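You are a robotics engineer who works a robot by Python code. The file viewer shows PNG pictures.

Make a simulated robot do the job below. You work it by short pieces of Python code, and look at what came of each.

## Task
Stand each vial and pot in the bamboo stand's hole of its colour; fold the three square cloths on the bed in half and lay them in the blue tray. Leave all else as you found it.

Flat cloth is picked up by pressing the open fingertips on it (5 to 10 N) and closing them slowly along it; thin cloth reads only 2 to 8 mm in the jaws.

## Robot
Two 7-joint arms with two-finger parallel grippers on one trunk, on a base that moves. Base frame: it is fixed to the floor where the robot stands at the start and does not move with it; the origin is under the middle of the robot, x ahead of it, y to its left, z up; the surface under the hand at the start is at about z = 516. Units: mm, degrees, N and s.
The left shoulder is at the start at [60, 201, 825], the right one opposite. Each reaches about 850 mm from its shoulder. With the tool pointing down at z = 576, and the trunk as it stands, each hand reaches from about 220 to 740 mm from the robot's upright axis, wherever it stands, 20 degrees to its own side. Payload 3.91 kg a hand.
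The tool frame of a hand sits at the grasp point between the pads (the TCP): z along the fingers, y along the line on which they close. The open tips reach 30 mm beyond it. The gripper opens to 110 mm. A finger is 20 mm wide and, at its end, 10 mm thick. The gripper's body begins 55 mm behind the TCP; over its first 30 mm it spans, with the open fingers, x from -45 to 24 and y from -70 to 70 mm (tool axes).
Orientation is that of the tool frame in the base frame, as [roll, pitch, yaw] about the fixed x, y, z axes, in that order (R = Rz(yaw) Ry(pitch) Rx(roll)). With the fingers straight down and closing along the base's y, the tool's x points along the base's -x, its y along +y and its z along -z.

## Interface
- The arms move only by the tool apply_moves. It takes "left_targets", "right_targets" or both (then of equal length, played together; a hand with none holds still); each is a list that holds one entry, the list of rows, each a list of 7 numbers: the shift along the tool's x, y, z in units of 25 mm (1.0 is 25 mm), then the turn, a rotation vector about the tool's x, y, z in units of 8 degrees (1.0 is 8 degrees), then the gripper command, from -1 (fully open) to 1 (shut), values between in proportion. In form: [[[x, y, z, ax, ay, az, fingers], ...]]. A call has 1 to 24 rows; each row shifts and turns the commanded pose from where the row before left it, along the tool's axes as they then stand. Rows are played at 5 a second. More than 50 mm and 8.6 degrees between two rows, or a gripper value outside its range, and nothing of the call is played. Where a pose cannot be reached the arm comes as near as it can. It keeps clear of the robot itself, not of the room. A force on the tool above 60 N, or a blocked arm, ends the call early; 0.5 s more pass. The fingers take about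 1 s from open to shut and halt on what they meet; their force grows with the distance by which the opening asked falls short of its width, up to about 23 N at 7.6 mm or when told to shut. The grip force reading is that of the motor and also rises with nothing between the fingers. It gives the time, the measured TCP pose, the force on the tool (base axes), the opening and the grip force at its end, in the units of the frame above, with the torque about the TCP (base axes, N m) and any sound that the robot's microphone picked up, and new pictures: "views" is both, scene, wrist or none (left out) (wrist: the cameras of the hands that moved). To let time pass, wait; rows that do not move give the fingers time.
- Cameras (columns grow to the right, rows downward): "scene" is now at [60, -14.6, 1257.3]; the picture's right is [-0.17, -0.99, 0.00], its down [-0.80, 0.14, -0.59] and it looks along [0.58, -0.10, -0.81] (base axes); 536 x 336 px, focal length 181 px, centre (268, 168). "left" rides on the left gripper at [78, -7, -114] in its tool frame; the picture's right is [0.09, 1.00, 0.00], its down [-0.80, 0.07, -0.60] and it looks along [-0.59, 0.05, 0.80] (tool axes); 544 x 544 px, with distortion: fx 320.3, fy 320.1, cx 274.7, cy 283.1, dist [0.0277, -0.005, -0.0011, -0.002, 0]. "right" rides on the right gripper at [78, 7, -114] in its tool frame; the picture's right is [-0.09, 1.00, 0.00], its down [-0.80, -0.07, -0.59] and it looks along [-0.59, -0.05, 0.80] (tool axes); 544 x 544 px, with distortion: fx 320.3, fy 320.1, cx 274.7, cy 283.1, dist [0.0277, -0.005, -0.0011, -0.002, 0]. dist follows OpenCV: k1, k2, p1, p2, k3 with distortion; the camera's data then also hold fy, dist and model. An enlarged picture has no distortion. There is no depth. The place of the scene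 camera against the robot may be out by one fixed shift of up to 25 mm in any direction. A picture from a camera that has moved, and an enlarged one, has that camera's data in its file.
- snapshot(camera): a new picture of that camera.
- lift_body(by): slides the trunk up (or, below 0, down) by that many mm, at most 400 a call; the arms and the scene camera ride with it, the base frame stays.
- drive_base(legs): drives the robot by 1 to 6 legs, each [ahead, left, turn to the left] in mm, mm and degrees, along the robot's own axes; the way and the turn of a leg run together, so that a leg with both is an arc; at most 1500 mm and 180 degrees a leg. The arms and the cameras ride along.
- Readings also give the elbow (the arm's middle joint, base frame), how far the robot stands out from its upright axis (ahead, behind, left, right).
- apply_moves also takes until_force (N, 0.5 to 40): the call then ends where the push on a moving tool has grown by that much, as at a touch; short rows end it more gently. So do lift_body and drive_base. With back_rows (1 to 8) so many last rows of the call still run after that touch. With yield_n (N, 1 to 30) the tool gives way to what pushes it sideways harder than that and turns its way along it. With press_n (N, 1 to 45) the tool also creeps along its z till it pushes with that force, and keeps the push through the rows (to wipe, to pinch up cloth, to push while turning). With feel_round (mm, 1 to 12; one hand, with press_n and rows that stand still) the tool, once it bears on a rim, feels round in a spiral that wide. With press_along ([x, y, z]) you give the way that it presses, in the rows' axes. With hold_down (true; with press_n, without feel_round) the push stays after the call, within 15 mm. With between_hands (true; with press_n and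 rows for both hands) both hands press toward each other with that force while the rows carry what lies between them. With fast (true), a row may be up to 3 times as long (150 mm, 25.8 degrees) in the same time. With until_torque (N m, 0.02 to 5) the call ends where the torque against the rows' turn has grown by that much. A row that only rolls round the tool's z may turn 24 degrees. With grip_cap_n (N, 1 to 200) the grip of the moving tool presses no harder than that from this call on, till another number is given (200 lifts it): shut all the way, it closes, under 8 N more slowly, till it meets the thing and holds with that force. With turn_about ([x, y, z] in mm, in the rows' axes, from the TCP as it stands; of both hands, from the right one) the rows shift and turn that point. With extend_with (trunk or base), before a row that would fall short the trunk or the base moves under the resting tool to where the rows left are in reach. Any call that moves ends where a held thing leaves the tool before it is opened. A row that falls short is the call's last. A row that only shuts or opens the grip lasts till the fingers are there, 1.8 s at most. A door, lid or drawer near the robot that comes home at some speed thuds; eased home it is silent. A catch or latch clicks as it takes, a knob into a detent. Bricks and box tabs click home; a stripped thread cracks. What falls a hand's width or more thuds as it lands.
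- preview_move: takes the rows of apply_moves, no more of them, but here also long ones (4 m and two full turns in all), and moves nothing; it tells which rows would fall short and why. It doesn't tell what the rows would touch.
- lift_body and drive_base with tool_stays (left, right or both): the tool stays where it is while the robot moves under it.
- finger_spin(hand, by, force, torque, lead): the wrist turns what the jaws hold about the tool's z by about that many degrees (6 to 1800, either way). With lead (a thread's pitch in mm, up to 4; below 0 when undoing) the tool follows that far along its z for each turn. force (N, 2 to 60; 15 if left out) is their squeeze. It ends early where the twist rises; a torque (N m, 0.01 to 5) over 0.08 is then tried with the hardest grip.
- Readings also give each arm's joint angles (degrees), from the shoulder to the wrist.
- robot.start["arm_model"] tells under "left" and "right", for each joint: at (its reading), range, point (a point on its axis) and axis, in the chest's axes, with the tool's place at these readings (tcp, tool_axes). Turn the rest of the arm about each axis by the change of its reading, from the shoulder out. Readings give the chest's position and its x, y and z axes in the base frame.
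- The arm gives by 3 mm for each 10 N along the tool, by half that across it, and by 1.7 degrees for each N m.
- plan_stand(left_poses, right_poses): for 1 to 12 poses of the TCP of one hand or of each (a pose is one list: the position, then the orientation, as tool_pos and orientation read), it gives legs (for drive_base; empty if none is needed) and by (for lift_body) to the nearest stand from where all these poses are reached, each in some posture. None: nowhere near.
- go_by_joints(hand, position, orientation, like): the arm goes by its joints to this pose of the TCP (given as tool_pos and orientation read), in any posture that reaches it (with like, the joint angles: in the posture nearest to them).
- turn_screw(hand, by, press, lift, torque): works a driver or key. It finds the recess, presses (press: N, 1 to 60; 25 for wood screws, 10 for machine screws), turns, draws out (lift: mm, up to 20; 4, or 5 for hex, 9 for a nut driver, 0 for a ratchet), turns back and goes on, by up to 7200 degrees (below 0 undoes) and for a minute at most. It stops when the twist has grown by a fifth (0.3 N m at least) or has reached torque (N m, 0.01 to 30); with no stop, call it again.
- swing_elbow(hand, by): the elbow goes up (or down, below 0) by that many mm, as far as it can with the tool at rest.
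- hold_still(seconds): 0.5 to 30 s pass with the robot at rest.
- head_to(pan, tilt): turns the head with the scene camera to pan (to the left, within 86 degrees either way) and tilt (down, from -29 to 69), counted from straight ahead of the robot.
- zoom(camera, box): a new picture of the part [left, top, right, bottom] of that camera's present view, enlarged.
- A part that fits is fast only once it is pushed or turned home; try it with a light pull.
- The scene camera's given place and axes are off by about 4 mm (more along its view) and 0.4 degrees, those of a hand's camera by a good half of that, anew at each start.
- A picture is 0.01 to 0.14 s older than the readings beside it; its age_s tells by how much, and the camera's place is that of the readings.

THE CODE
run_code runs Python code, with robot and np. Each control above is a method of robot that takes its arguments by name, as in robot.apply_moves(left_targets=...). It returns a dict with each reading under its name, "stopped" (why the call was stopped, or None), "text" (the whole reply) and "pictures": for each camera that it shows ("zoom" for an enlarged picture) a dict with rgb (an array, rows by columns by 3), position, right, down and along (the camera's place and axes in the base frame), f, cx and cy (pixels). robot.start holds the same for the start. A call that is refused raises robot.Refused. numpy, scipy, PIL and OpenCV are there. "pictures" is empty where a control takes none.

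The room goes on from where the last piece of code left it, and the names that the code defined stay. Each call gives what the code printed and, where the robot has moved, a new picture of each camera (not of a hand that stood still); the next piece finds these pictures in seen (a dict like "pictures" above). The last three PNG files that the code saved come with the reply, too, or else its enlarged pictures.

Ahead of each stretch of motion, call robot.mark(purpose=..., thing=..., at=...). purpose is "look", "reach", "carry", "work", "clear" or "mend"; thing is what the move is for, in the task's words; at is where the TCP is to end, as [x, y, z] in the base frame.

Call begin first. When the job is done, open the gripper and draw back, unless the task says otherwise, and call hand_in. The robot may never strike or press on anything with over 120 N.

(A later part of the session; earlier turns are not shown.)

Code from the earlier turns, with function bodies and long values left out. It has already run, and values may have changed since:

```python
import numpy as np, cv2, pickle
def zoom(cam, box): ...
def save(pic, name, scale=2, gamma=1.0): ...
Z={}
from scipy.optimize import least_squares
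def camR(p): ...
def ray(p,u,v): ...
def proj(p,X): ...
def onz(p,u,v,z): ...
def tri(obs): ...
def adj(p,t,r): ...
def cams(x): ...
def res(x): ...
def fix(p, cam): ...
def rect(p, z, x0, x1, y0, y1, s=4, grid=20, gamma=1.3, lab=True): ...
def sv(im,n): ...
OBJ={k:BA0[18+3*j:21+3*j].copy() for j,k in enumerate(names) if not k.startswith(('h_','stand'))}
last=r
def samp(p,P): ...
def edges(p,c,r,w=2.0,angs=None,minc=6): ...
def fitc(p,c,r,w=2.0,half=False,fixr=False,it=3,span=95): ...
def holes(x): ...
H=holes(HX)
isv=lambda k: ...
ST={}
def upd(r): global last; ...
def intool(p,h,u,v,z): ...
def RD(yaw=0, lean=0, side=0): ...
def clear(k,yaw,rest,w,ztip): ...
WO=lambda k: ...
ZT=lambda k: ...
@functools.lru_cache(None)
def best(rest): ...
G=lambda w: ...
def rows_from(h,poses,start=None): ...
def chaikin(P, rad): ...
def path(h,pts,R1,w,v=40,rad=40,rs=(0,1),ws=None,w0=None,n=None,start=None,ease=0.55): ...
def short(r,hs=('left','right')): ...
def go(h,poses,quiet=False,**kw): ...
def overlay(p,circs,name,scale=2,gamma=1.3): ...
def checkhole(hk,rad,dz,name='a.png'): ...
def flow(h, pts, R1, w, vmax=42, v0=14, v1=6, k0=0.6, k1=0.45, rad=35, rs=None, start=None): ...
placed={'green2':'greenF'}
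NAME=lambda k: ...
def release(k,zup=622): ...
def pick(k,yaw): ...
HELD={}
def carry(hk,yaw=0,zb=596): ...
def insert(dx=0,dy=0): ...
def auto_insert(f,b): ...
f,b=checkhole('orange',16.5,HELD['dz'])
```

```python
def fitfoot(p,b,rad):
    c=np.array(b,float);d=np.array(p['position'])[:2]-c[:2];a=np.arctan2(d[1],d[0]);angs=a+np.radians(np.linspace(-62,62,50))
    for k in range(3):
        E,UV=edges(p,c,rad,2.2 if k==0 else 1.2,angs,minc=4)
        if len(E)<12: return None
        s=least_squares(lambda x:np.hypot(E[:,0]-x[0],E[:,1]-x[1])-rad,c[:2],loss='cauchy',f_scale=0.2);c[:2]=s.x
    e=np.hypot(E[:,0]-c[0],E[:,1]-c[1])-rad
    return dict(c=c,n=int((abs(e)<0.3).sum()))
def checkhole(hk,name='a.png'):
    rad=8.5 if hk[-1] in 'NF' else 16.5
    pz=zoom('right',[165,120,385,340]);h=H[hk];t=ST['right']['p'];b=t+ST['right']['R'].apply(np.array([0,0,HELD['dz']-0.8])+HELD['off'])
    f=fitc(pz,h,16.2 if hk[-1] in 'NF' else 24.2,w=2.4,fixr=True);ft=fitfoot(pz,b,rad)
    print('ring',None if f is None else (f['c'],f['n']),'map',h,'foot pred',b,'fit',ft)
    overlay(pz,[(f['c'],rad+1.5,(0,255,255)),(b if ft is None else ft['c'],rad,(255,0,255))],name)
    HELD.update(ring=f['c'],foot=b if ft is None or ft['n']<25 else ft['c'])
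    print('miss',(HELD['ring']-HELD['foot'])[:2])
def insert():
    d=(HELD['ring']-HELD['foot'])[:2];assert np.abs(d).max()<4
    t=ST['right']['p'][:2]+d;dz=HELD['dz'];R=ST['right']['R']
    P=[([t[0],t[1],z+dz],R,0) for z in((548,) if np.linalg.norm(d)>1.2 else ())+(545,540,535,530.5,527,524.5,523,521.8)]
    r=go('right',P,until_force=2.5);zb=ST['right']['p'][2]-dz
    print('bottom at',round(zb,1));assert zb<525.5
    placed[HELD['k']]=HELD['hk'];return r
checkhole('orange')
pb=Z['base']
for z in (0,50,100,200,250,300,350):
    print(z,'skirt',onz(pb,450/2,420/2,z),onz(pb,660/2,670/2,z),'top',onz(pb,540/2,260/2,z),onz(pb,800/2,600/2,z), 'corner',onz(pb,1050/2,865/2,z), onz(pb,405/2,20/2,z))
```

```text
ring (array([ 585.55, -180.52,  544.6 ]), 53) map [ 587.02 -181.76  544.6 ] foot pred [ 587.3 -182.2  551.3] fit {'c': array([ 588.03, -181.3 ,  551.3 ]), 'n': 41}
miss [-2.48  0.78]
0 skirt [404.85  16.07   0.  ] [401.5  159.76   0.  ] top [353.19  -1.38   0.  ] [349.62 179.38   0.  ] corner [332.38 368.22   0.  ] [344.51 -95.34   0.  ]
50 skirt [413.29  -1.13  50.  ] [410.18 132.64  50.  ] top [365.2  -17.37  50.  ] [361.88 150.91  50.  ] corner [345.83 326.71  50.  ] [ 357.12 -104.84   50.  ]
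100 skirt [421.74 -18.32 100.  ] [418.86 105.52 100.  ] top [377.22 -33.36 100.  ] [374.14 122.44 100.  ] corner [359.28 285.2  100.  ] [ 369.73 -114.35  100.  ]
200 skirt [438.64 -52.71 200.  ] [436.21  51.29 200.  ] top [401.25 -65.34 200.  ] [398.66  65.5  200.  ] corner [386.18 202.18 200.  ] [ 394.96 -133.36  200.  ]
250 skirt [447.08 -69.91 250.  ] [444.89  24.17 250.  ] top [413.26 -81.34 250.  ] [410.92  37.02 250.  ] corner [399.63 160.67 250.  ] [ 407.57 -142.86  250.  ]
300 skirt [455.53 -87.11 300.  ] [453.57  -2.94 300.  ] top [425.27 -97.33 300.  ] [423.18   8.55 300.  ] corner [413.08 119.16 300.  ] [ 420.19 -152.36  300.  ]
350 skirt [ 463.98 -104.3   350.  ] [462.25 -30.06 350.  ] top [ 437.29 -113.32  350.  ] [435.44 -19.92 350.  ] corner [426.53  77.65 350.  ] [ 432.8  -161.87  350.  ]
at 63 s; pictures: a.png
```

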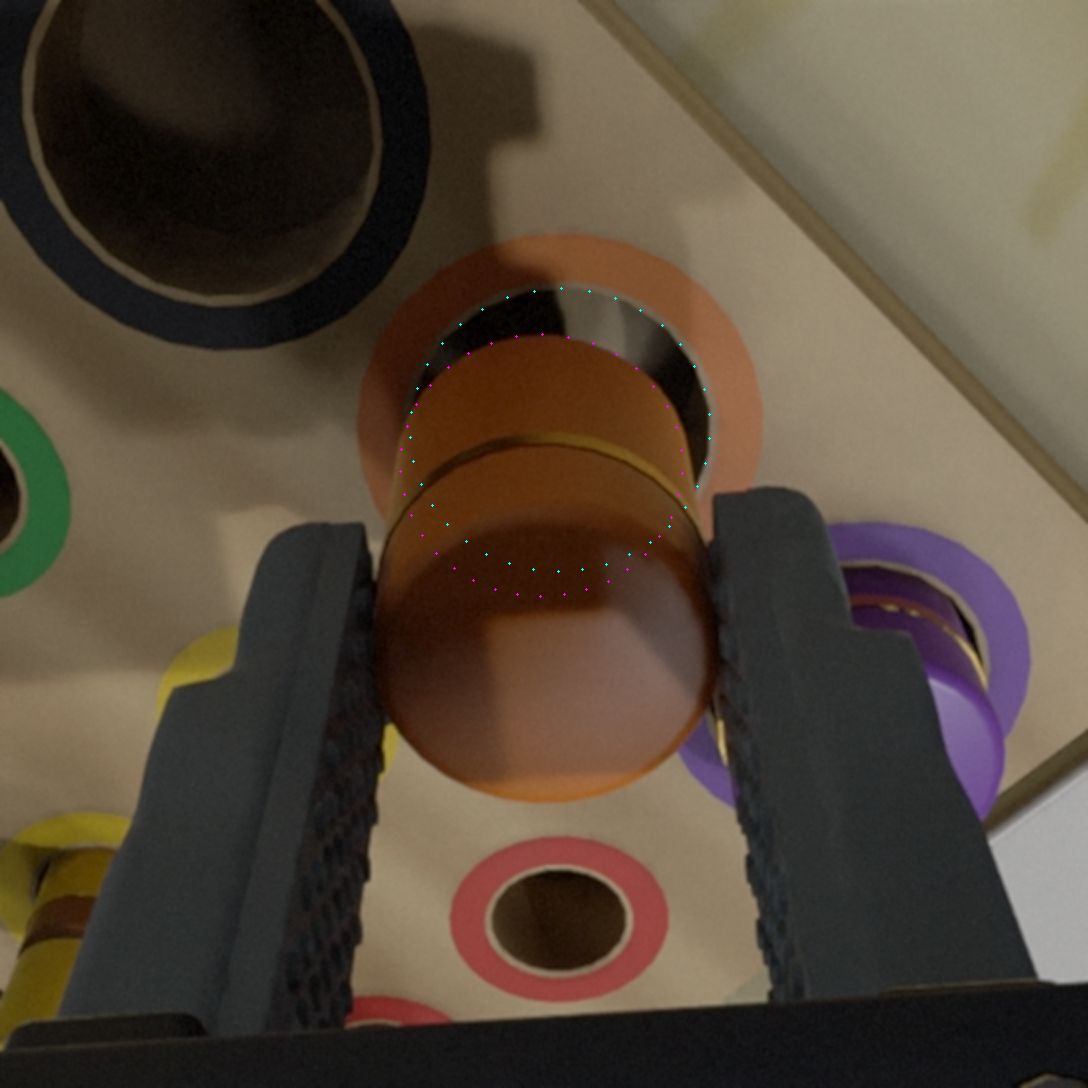

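```python
def pick(k,yaw):
    c=OBJ[k];p=ST['right']['p'];z=ZT(k)+30
    robot.mark(purpose='reach',thing=NAME(k),at=[c[0],c[1],z])
    P=flow('right',[[p[0]+0.1*(c[0]-p[0]),p[1]+0.1*(c[1]-p[1]),655],[c[0]-0.3,c[1],668],[c[0]-0.3,c[1],z]],RD(yaw),WO(k),v0=20,v1=5,k1=0.28,rad=26,rs=(0,65))
    P+=[P[-1],(P[-1][0],P[-1][1],0)]
    r=go('right',P,grip_cap_n=12)
    off=ST['right']['R'].inv().apply(np.r_[c[:2]-[0.3,0],0]-np.r_[ST['right']['p'][:2],0]);off[1:]=0
    HELD.update(k=k,off=off,dz=ST['right']['p'][2]-519.6)
    assert r['stopped'] is None and abs(r['right_width']-(17 if isv(k) else 33))<2.5
    return r
def carry(hk,yaw=0,zb=618):
    k=HELD['k'];h=H[hk]+[-0.5,0.25,0]-RD(yaw).apply(HELD['off']);p=ST['right']['p'];dz=HELD['dz'];zc=zb+dz
    robot.mark(purpose='carry',thing=NAME(k),at=[h[0],h[1],523+dz])
    P=flow('right',[[p[0],p[1],zc+4],[h[0],h[1],zc],[h[0],h[1],550+dz]],RD(yaw),0,v0=14,v1=8,k0=0.3,k1=0.35,rad=26,rs=(65,35))
    r=go('right',P);HELD.update(hk=hk,aim=h,yaw=yaw)
    assert r['stopped'] is None and r['right_width']>12
    return r
def recheck(ks):
    p=fix(zoom('scene',[190,176,270,226]),'scene')
    for k in ks:
        c=OBJ[k].copy();c[2]-=0.5
        f=fitc(p,c,8.55 if isv(k) else 16.55,w=1.8,half=True,span=85,fixr=True)
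        print(k,'moved by',None if f is None else ((f['c'][:2]+[-0.2,0.45]-c[:2]),f['n']))
    return p
recheck(['yellow1','green1','red1','white','black'])
insert()
release('orange',zup=618)
pick('yellow1',0)
carry('yellowN')
checkhole('yellowN')
```

```text
yellow1 moved by (array([-0.12, -0.  ]), 60)
green1 moved by (array([-0.17,  0.07]), 59)
red1 moved by (array([-0.1 ,  0.07]), 60)
white moved by (array([-0.28,  0.04]), 50)
black moved by (array([-0.27,  0.12]), 60)
right [584.7, -181.2, 580.8] [-180.0, 0.0, -134.7] F [0.0, 0.0, -0.2] w 32.8 g 11.0
 t 64.7 stopped None ["right joints allow a turn about the tool's z of: [270.0, -190.0]"]
bottom at 521.7
right [572.1, 47.0, 585.0] [-179.8, 0.0, 179.9] F [0.0, -0.1, 0.0] w 17.2 g 10.9
 t 71.0 stopped None ["right joints allow a turn about the tool's z of: [180.0, -260.0]"]
right [643.9, -184.6, 614.5] [179.7, 0.3, 179.9] F [-0.2, -0.1, -0.2] w 17.2 g 10.2
 t 74.3 stopped None ["right joints allow a turn about the tool's z of: [220.0, -220.0]"]
ring (array([ 642.43, -183.93,  544.6 ]), 55) map [ 643.05 -183.95  544.6 ] foot pred [ 642.84 -184.26  549.89] fit {'c': array([ 643.38, -184.29,  549.89]), 'n': 40}
miss [-0.95  0.36]
at 74 s; pictures: scene, right, a.png
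```

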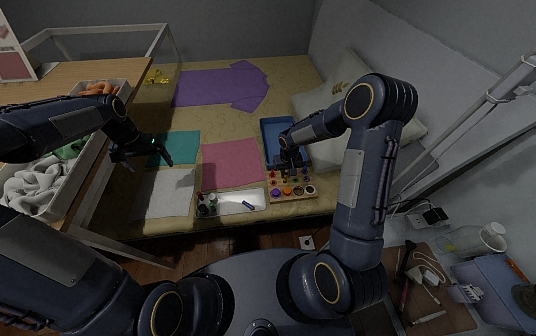

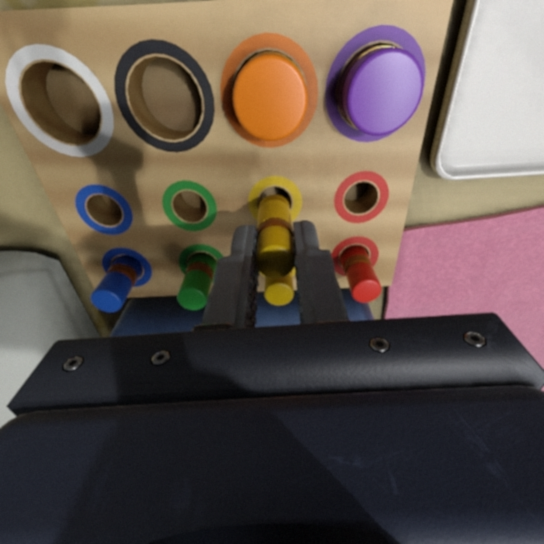

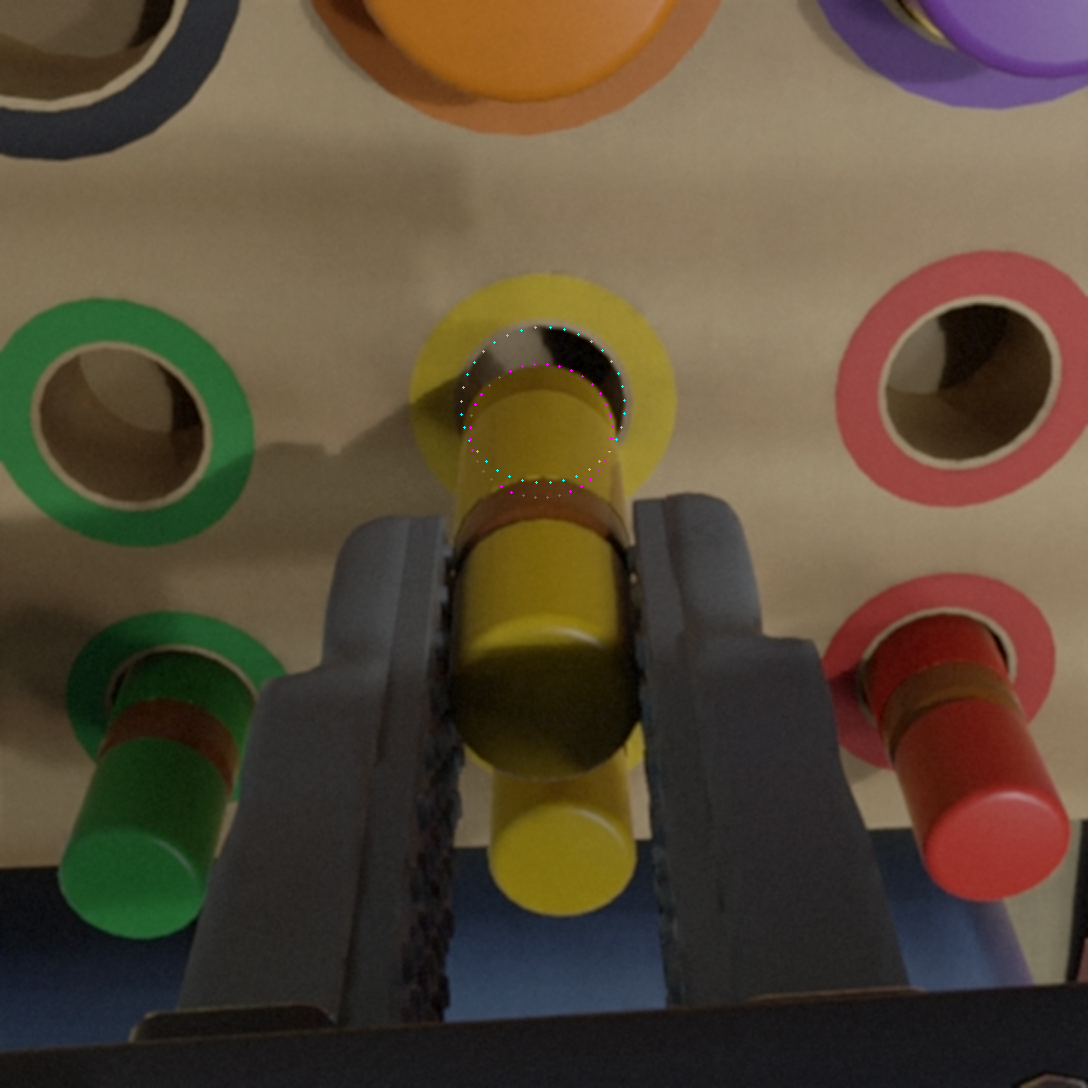

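```python
def go2(PL,PR,quiet=False,**kw):
    n=max(len(PL),len(PR));PL=list(PL)+[PL[-1]]*(n-len(PL));PR=list(PR)+[PR[-1]]*(n-len(PR))
    assert n<=24,n
    r=upd(robot.apply_moves(left_targets=[rows_from('left',PL)],right_targets=[rows_from('right',PR)],**kw))
    if not quiet: short(r)
    return r
def pickpath(k,yaw):
    c=OBJ[k];p=ST['right']['p'];z=ZT(k)+30
    P=flow('right',[[p[0]+0.1*(c[0]-p[0]),p[1]+0.1*(c[1]-p[1]),655],[c[0]-0.3,c[1],668],[c[0]-0.3,c[1],z]],RD(yaw),WO(k),vmax=46,v0=20,v1=5,k1=0.28,rad=26,rs=(0,65))
    return P
def pick(k,yaw,PL=None):
    c=OBJ[k];z=ZT(k)+30
    robot.mark(purpose='reach',thing=NAME(k),at=[c[0],c[1],z])
    P=pickpath(k,yaw);tail=[P[-1],(P[-1][0],P[-1][1],0)]
    if len(P)<=22:
        r=go('right',P+tail,grip_cap_n=12) if PL is None else go2(PL,P+tail,grip_cap_n=12)
    else:
        i=len(P)-5
        r=go('right',P[:i],quiet=True) if PL is None else go2(PL,P[:i],quiet=True)
        assert r['stopped'] is None
        r=go('right',P[i:]+tail,grip_cap_n=12)
    off=ST['right']['R'].inv().apply(np.r_[c[:2]-[0.3,0],0]-np.r_[ST['right']['p'][:2],0]);off[1:]=0
    HELD.update(k=k,off=off,dz=ST['right']['p'][2]-519.6)
    assert r['stopped'] is None and abs(r['right_width']-(17 if isv(k) else 33))<2.5
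    return r
insert()
release('yellow1')
PL=path('left',[[700,365,850]],RD(0),50,v=22)
P=pickpath('black',-45);print(len(P),len(PL))
n=min(len(P),24)
print(robot.preview_move(left_targets=[rows_from('left',(PL+[PL[-1]]*24)[:n])],right_targets=[rows_from('right',P[:n])])['text'])
rest=['black','green1','red1','white']
print([(y,round(clear('black',y,rest,48,548.5),1)) for y in range(-90,91,15)])
```

```text
right [642.8, -184.3, 587.8] [179.7, 0.4, 179.9] F [-0.2, -0.1, -0.3] w 17.2 g 10.4
 t 76.3 stopped None ["right joints allow a turn about the tool's z of: [220.0, -220.0]"]
bottom at 522.4
17 7
every row is in reach
[(-90, np.float64(9.6)), (-75, np.float64(10.8)), (-60, np.float64(9.9)), (-45, np.float64(10.0)), (-30, np.float64(1.6)), (-15, np.float64(-8.2)), (0, np.float64(-8.5)), (15, np.float64(-8.5)), (30, np.float64(1.1)), (45, np.float64(5.1)), (60, np.float64(4.0)), (75, np.float64(5.8)), (90, np.float64(9.6))]
at 78 s; pictures: scene, right
```

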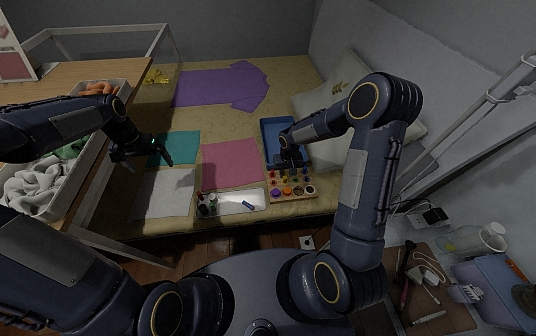

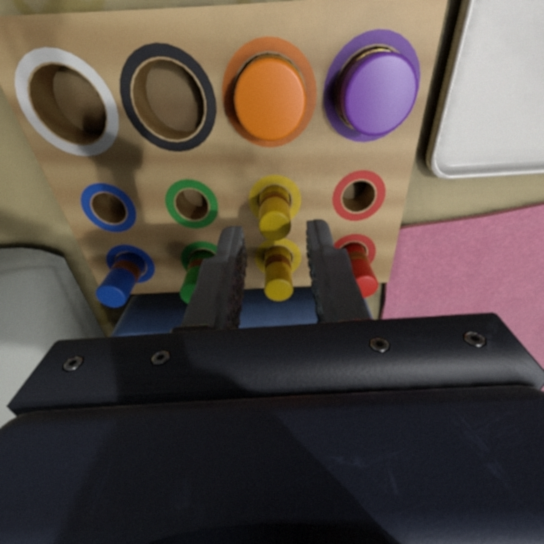

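```python
print([(y,round(clear('red1',y,rest,32,555),1)) for y in range(-45,61,15)])
pick('red1',30,PL=PL)
carry('redN')
checkhole('redN')
rest=['black','green1','white']
for k in rest: print(k,[(y,round(clear(k,y,rest,WO(k),ZT(k)))) for y in range(-90,91,15)])
recheck(rest)
```

```text
[(-45, np.float64(12.0)), (-30, np.float64(12.8)), (-15, np.float64(13.8)), (0, np.float64(12.0)), (15, np.float64(13.0)), (30, np.float64(17.3)), (45, np.float64(23.6)), (60, np.float64(22.0))]
left [699.2, 364.9, 851.4] [-179.9, -0.3, 179.8] F [0.1, 0.0, 0.1] w 49.9 g 0.1
right [631.8, 196.7, 584.7] [-179.9, -0.1, -150.0] F [0.0, -0.2, 0.2] w 17.2 g 10.9
 t 83.7 stopped None ["left joints allow a turn about the tool's z of: [170.0, -220.0]", "right joints allow a turn about the tool's z of: [170.0, -210.0]"]
right [644.8, -131.0, 614.5] [-179.8, -0.2, -179.8] F [-0.1, -0.2, -0.1] w 17.2 g 10.5
 t 87.6 stopped None ["right joints allow a turn about the tool's z of: [210.0, -230.0]"]
ring (array([ 644.73, -131.81,  544.6 ]), 55) map [ 645.09 -131.94  544.6 ] foot pred [ 644.14 -131.23  550.2 ] fit {'c': array([ 643.64, -131.22,  550.2 ]), 'n': 42}
miss [ 1.08 -0.6 ]
black [(-90, 13), (-75, 20), (-60, 16), (-45, 10), (-30, 2), (-15, -8), (0, -8), (15, -8), (30, 1), (45, 5), (60, 4), (75, 6), (90, 13)]
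green1 [(-90, 1), (-75, 0), (-60, -1), (-45, 2), (-30, -3), (-15, -3), (0, -2), (15, -3), (30, -3), (45, 2), (60, 0), (75, -1), (90, 1)]
white [(-90, -8), (-75, -8), (-60, 1), (-45, 11), (-30, 18), (-15, 22), (0, 17), (15, 8), (30, 4), (45, 5), (60, 4), (75, -6), (90, -8)]
black moved by (array([-0.3 ,  0.12]), 60)
green1 moved by (array([-0.32,  0.19]), 52)
white moved by (array([-0.37, -0.12]), 49)
at 88 s; pictures: scene, right, left, a.png
```

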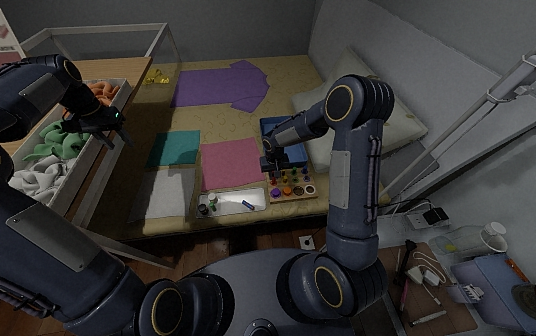

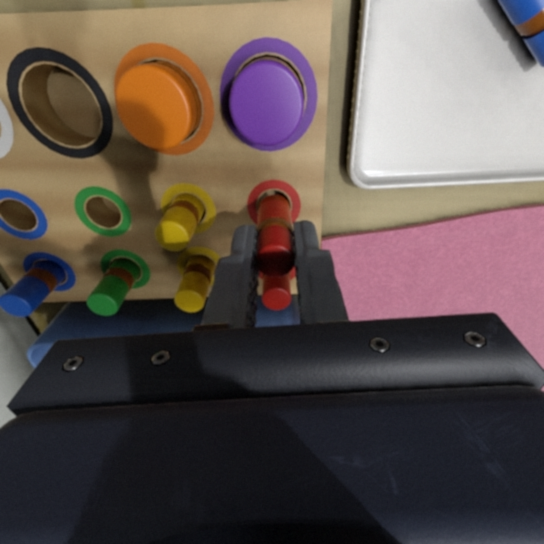

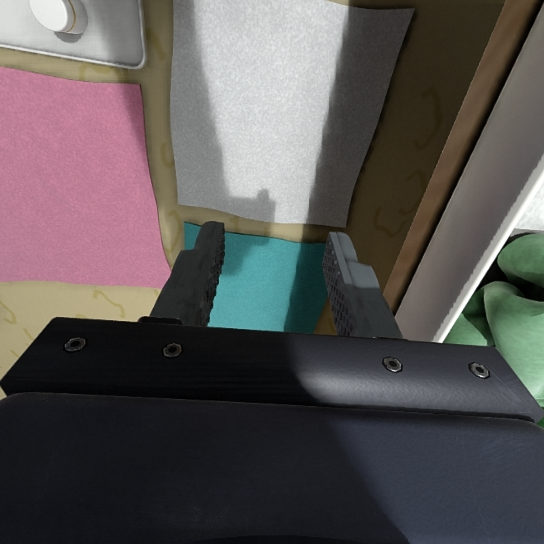

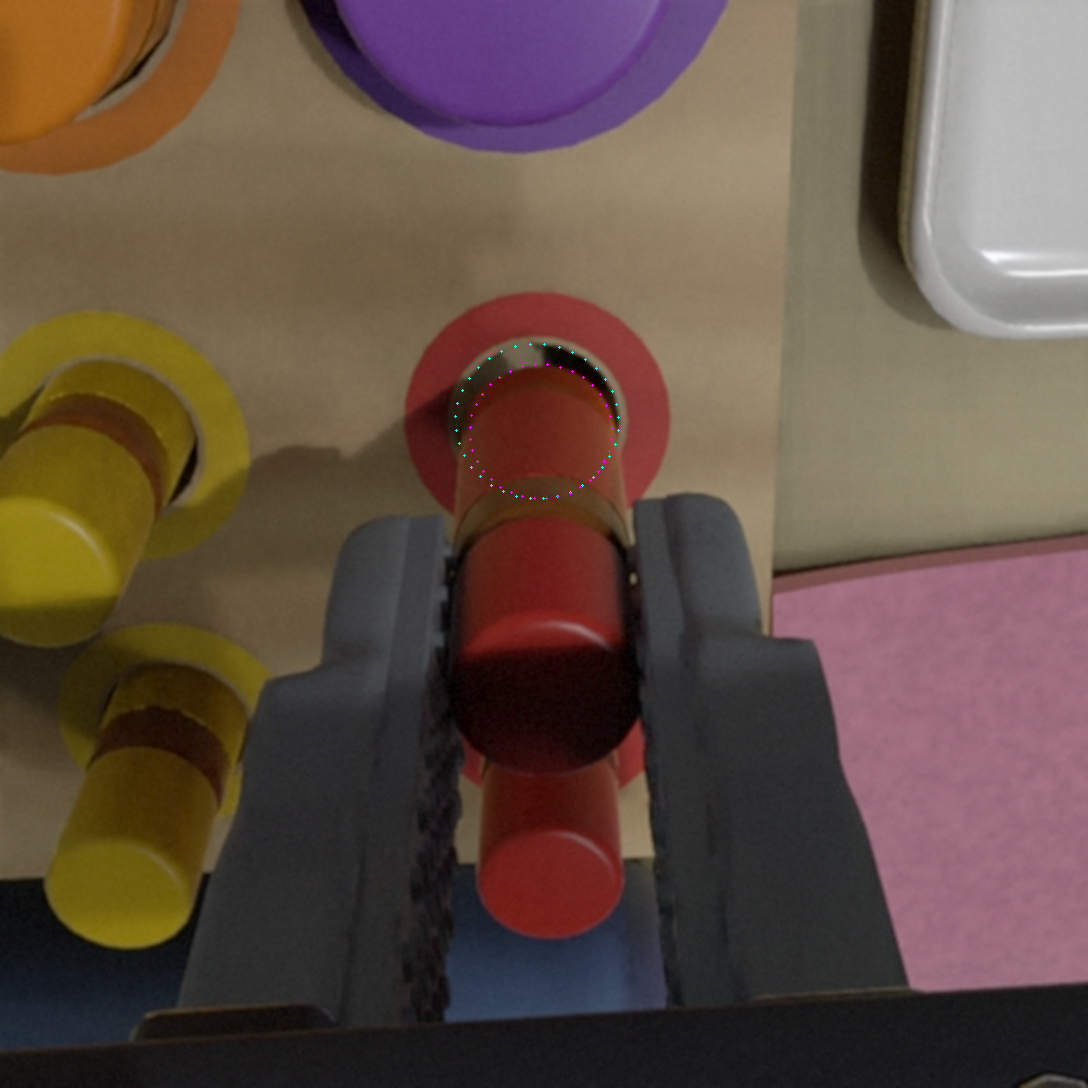

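```python
insert()
release('red1')
pick('white',-15)
carry('white',yaw=-15)
checkhole('white')
recheck(['black','green1'])
```

```text
right [646.2, -132.1, 587.1] [-179.8, -0.2, -179.7] F [0.0, -0.1, -0.2] w 17.2 g 10.5
 t 89.8 stopped None ["right joints allow a turn about the tool's z of: [210.0, -230.0]"]
bottom at 522.0
right [614.3, 143.2, 577.0] [-179.7, 0.1, 164.7] F [0.0, -0.1, 0.1] w 33.1 g 10.4
 t 96.1 stopped None ["right joints allow a turn about the tool's z of: [140.0, -260.0]"]
right [584.0, -286.1, 607.1] [-179.9, 0.0, 165.0] F [0.1, -0.2, -0.1] w 33.1 g 10.4
 t 100.6 stopped None ["right joints allow a turn about the tool's z of: [220.0, -230.0]"]
ring (array([ 582.56, -285.9 ,  544.6 ]), 46) map [ 582.95 -285.78  544.6 ] foot pred [ 583.08 -285.96  550.5 ] fit {'c': array([ 583. , -285.4,  550.5]), 'n': 44}
miss [-0.44 -0.5 ]
black moved by (array([-0.23,  0.1 ]), 60)
green1 moved by (array([-0.11,  0.03]), 60)
at 101 s; pictures: scene, right, a.png
```

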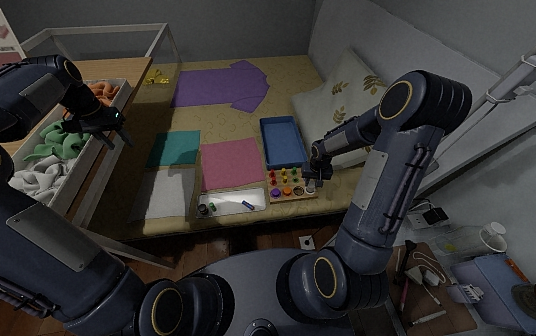

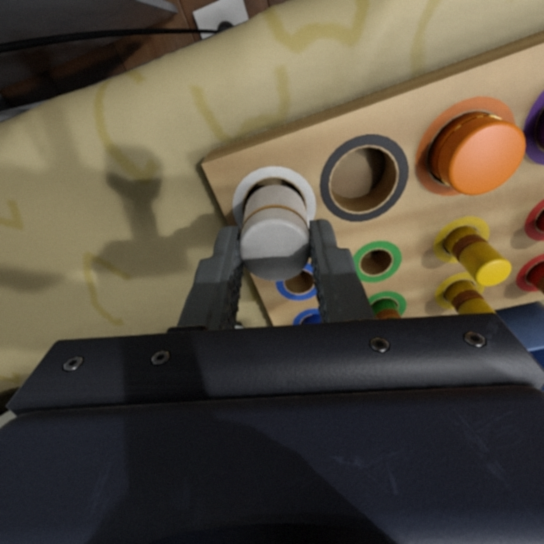

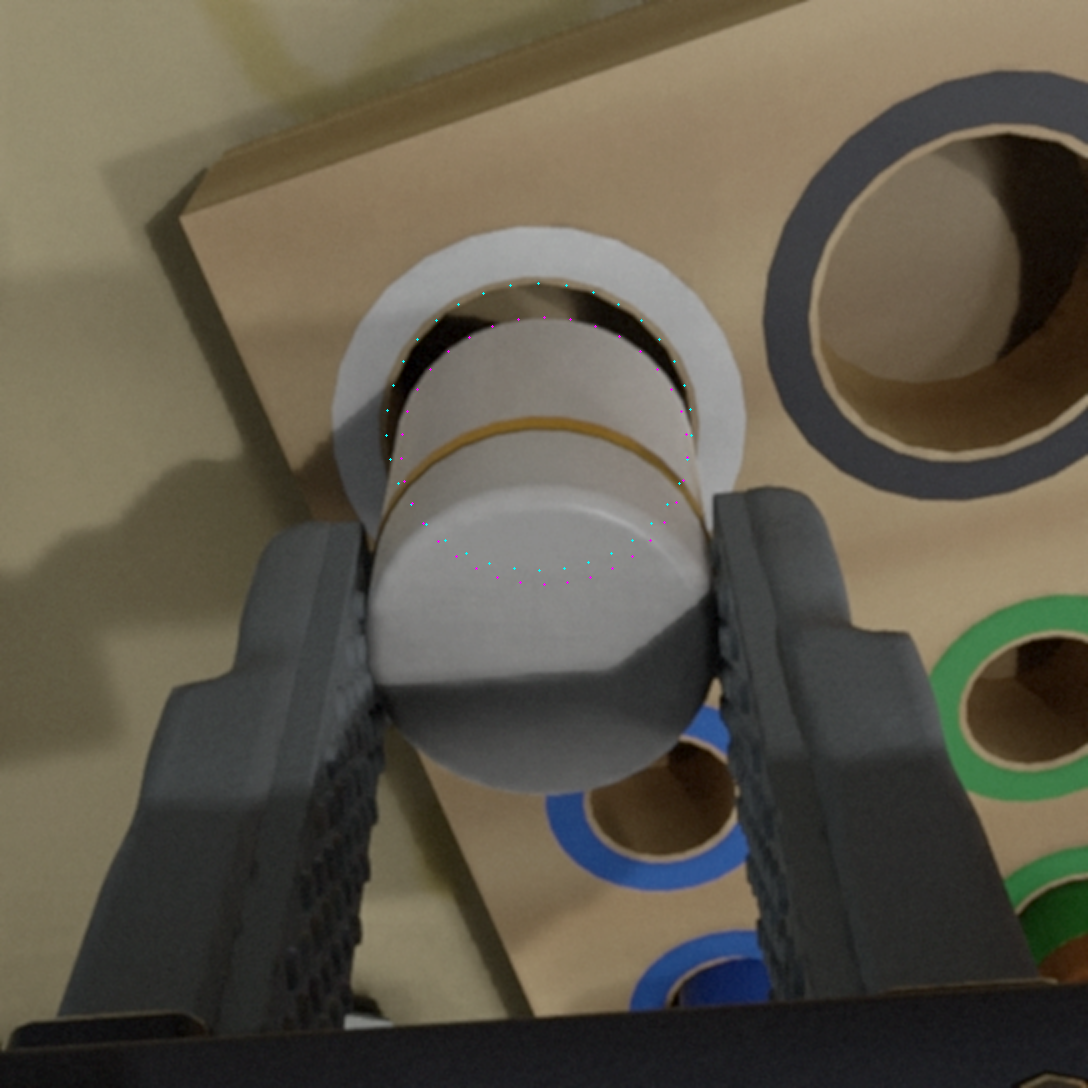

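```python
Z['blue2']=zoom('scene',[245,108,345,171])
Z['cloths2']=zoom('scene',[120,120,280,225])
Z['under2']=zoom('scene',[140,200,340,290])
insert()
release('white',zup=618)
pick('black',-65)
carry('black',yaw=-65)
checkhole('black')
recheck(['green1'])
save(Z['blue2'],'b.png',2,1.3)
```

```text
right [584.0, -286.7, 579.0] [-179.9, 0.0, 165.0] F [-0.1, -0.3, -0.3] w 33.1 g 10.8
 t 102.6 stopped None ["right joints allow a turn about the tool's z of: [230.0, -230.0]"]
bottom at 521.6
right [568.7, 182.7, 580.4] [179.8, 0.2, 115.2] F [-0.1, 0.0, 0.0] w 32.4 g 10.8
 t 109.9 stopped None ["right joints allow a turn about the tool's z of: [90.0, -320.0]"]
right [582.8, -233.3, 608.7] [-180.0, -0.1, 114.8] F [-0.1, -0.2, -0.5] w 32.4 g 10.3
 t 114.4 stopped None ["right joints allow a turn about the tool's z of: [170.0, -290.0]"]
ring (array([ 583.8 , -234.93,  544.6 ]), 44) map [ 584.98 -233.77  544.6 ] foot pred [ 583.07 -233.88  548.7 ] fit {'c': array([ 582.54, -232.03,  548.7 ]), 'n': 34}
miss [ 1.26 -2.91]
green1 moved by (array([-0.14,  0.07]), 60)
at 114 s; pictures: scene, right, a.png, b.png
```

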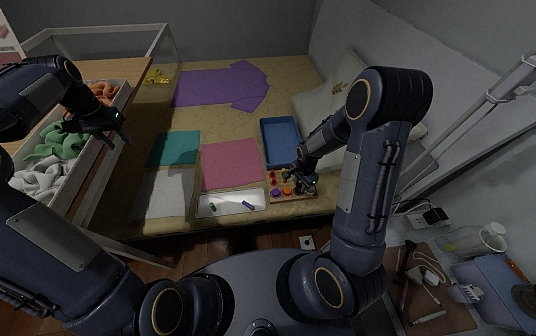

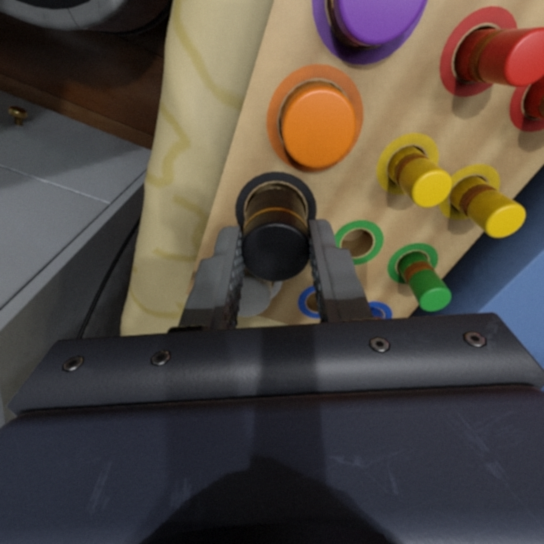

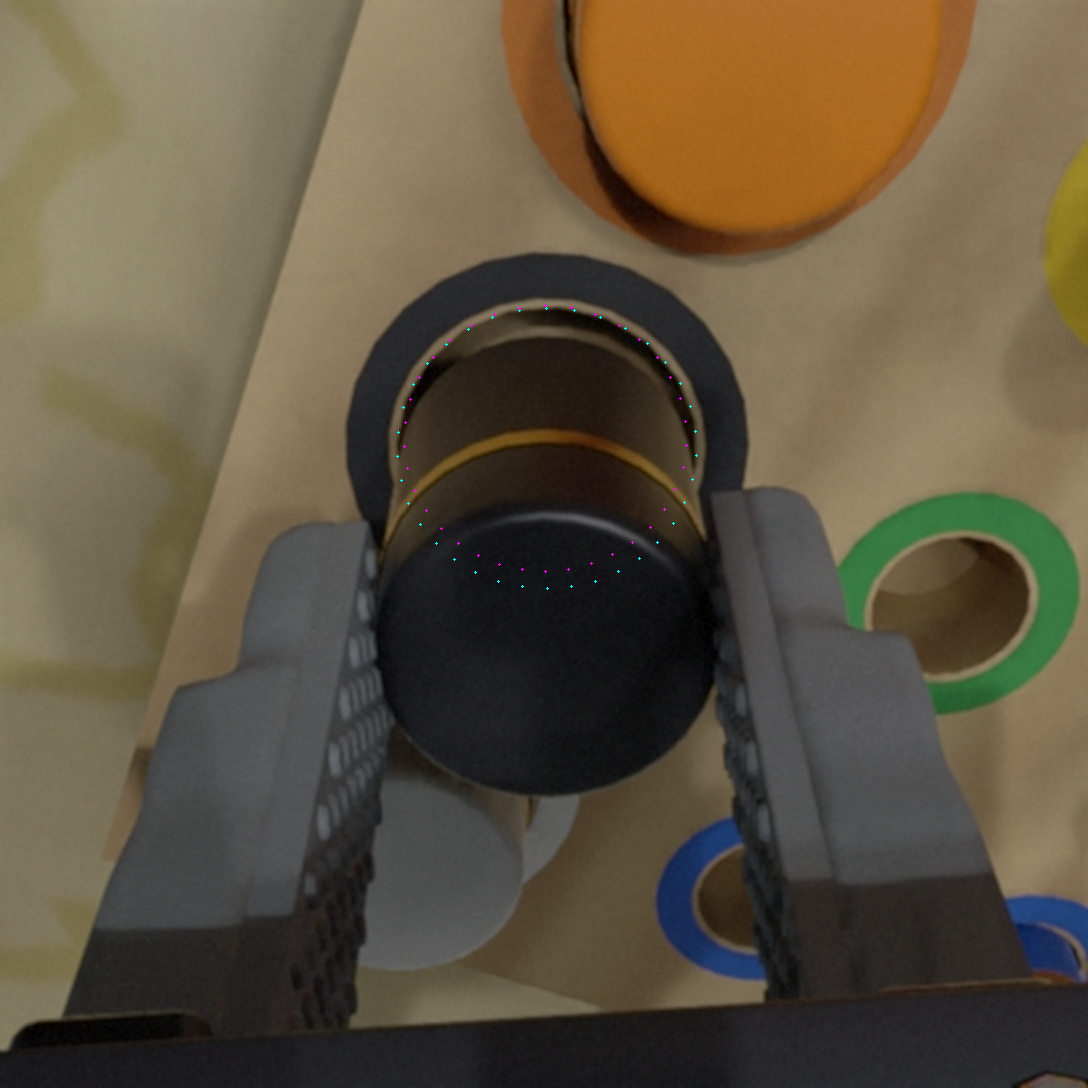

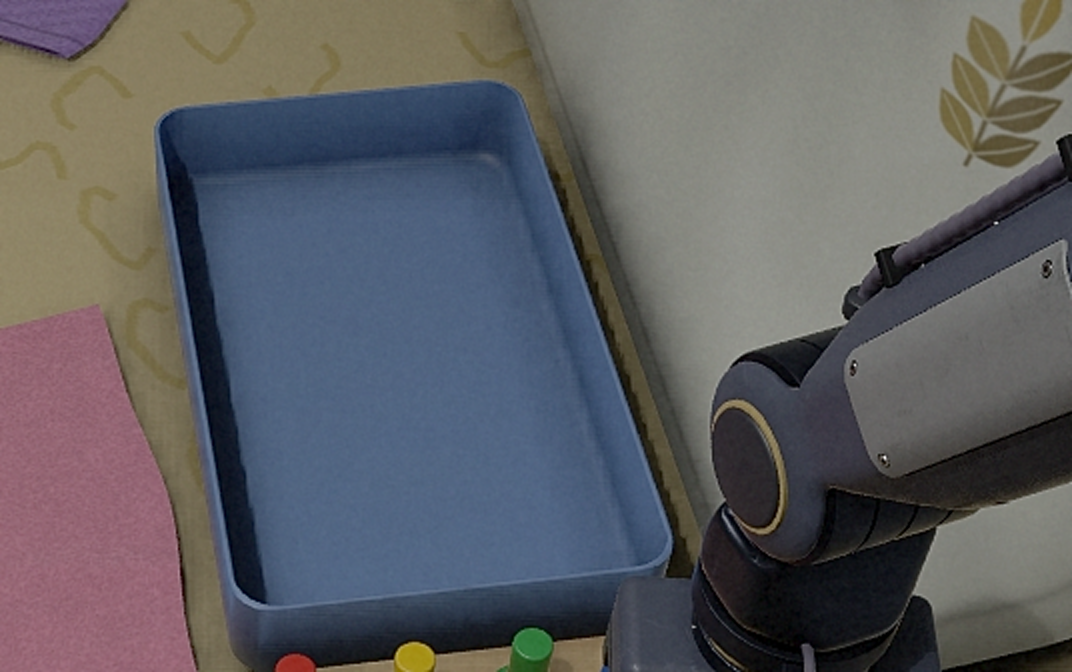

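```python
HELD['foot']=np.array([583.9,-235.0,548.7])
Z['Rbase2']=zoom('right',[0,0,272,272])
insert()
release('black',zup=620)
pick('green1',-10)
carry('greenN')
checkhole('greenN')
Z['t3']=zoom('scene',[228,190,268,215])
sv(rect(fix(Z['t3'],'scene'),528.2,525,605,-50,50,s=10,grid=10),'b.png')
```

```text
right [583.7, -233.5, 583.1] [179.9, -0.1, 114.8] F [0.0, -0.3, -0.3] w 32.4 g 10.2
 t 116.3 stopped None ["right joints allow a turn about the tool's z of: [170.0, -290.0]"]
bottom at 522.3
right [570.0, 141.5, 585.9] [-179.9, 0.0, 170.3] F [-0.1, 0.0, -0.1] w 17.2 g 11.5
 t 123.1 stopped None ["right joints allow a turn about the tool's z of: [150.0, -270.0]"]
right [638.9, -236.7, 613.9] [179.8, 0.2, 179.8] F [0.0, 0.0, -0.2] w 17.2 g 10.8
 t 127.4 stopped None ["right joints allow a turn about the tool's z of: [220.0, -210.0]"]
ring (array([ 640.57, -235.32,  544.6 ]), 52) map [ 641.02 -235.96  544.6 ] foot pred [ 639.08 -236.47  548.4 ] fit {'c': array([ 639.67, -236.36,  548.4 ]), 'n': 43}
miss [0.9  1.04]
at 127 s; pictures: scene, right, a.png, b.png
```

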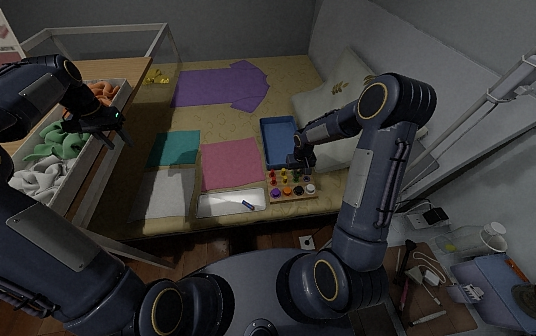

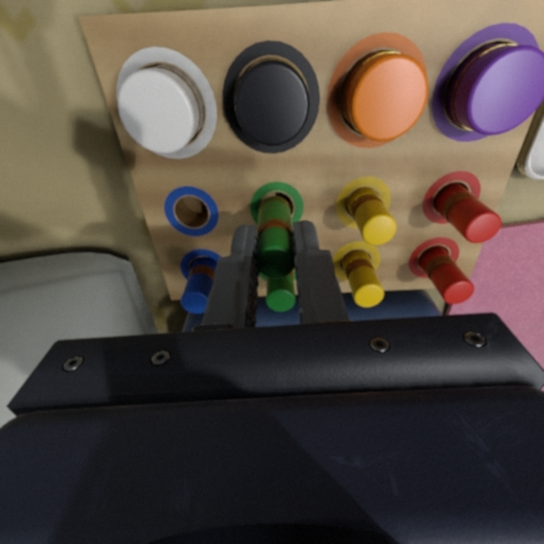

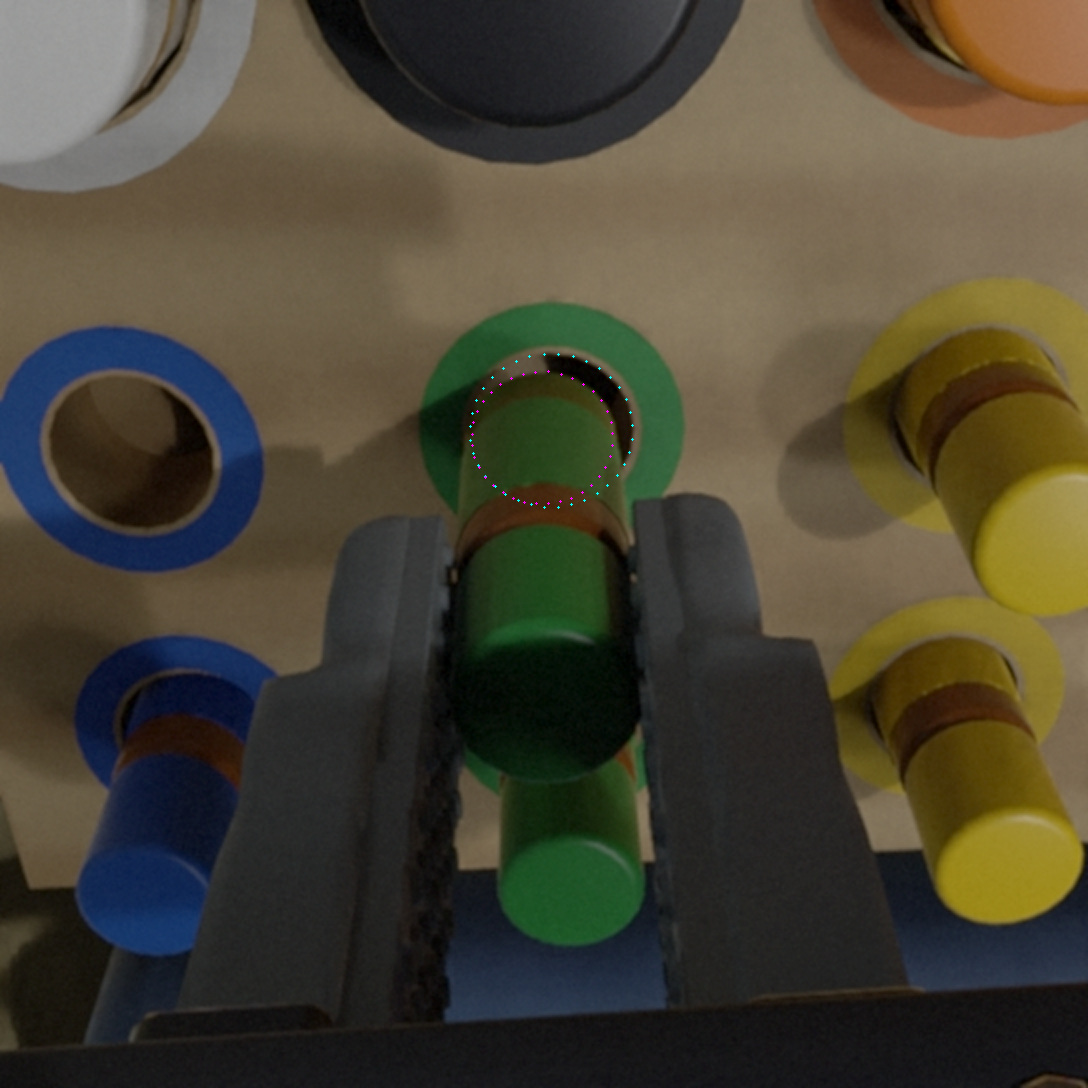

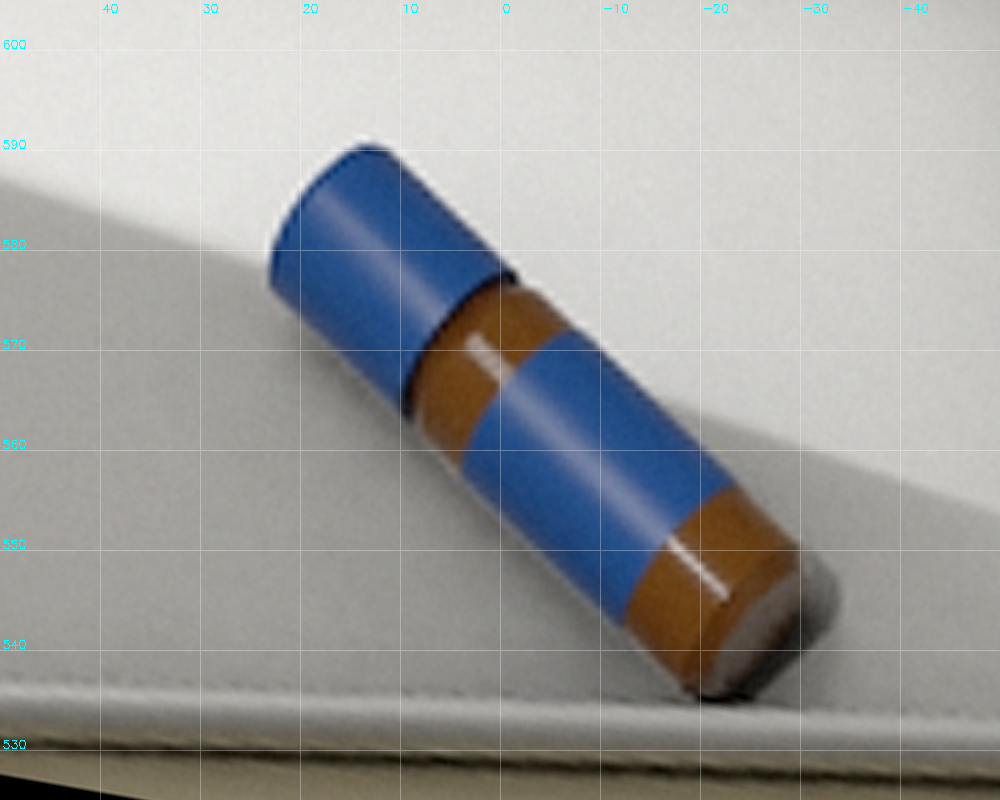

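```python
insert()
release('green1')
top=np.array([582.5,17.1,528.2]);hd=45.6;ax=np.array([np.cos(np.radians(hd)),np.sin(np.radians(hd)),0])
Rg=RD(hd,-45);tg=top+[0,0,20]
p=ST['right']['p']
P=flow('right',[[p[0]-5,p[1]+25,655],[tg[0],tg[1],655],tg+[0,0,28]],Rg,34,v0=20,v1=8,rad=45,rs=(15,25))
print(len(P));print(robot.preview_move(right_targets=[rows_from('right',P+[(tg,Rg,34)])])['text'])
```

```text
right [639.7, -235.3, 588.7] [179.8, 0.2, 179.8] F [-0.2, -0.2, -0.2] w 17.2 g 11.6
 t 129.6 stopped None ["right joints allow a turn about the tool's z of: [220.0, -220.0]"]
bottom at 522.4
13
every row is in reach
at 131 s; pictures: scene, right
```

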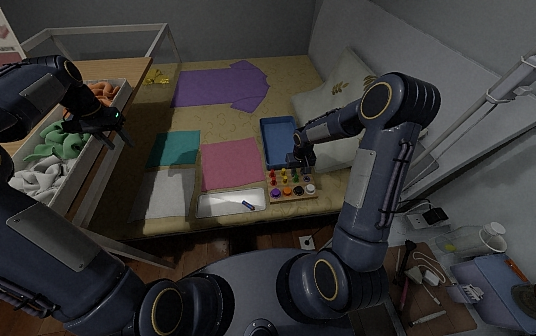

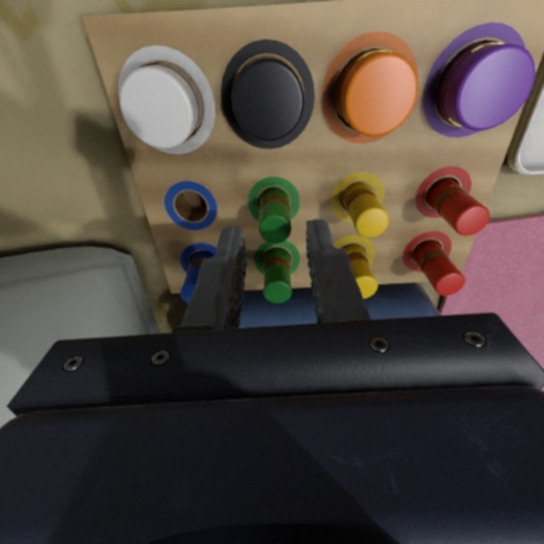

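```python
robot.mark(purpose='mend',thing='blue vial',at=list(map(float,tg)))
r=go('right',P)
pz=zoom('right',[140,60,410,330])
def drawcyl(p,a,b,rad,name,scale=2,gamma=1.3):
    im=((np.asarray(p['rgb'])/255.)**(1/gamma)*255).astype(np.uint8);im=cv2.resize(im,None,fx=scale,fy=scale,interpolation=cv2.INTER_CUBIC)
    d=(b-a)/np.linalg.norm(b-a);e1=np.cross(d,[0.3,0.2,1]);e1/=np.linalg.norm(e1);e2=np.cross(d,e1);an=np.linspace(0,2*np.pi,36,endpoint=False)
    for c in(a,a+d*19.5,b):
        for u,v in proj(p,c+rad*(np.cos(an)[:,None]*e1+np.sin(an)[:,None]*e2)): cv2.circle(im,(int(u*scale),int(v*scale)),1,(255,0,255),-1)
    sv(im,name)
drawcyl(pz,top,top-60*ax,8.5,'a.png')
Rpic_blue=robot.snapshot(camera='right')['pictures']['right']
```

```text
right [582.8, 16.8, 576.1] [179.8, -45.3, -134.4] F [0.6, 0.7, 1.2] w 33.9 g 0.1
 t 134.1 stopped None ["right joints allow a turn about the tool's z of: [210.0, -190.0]"]
at 134 s; pictures: scene, right, a.png
```

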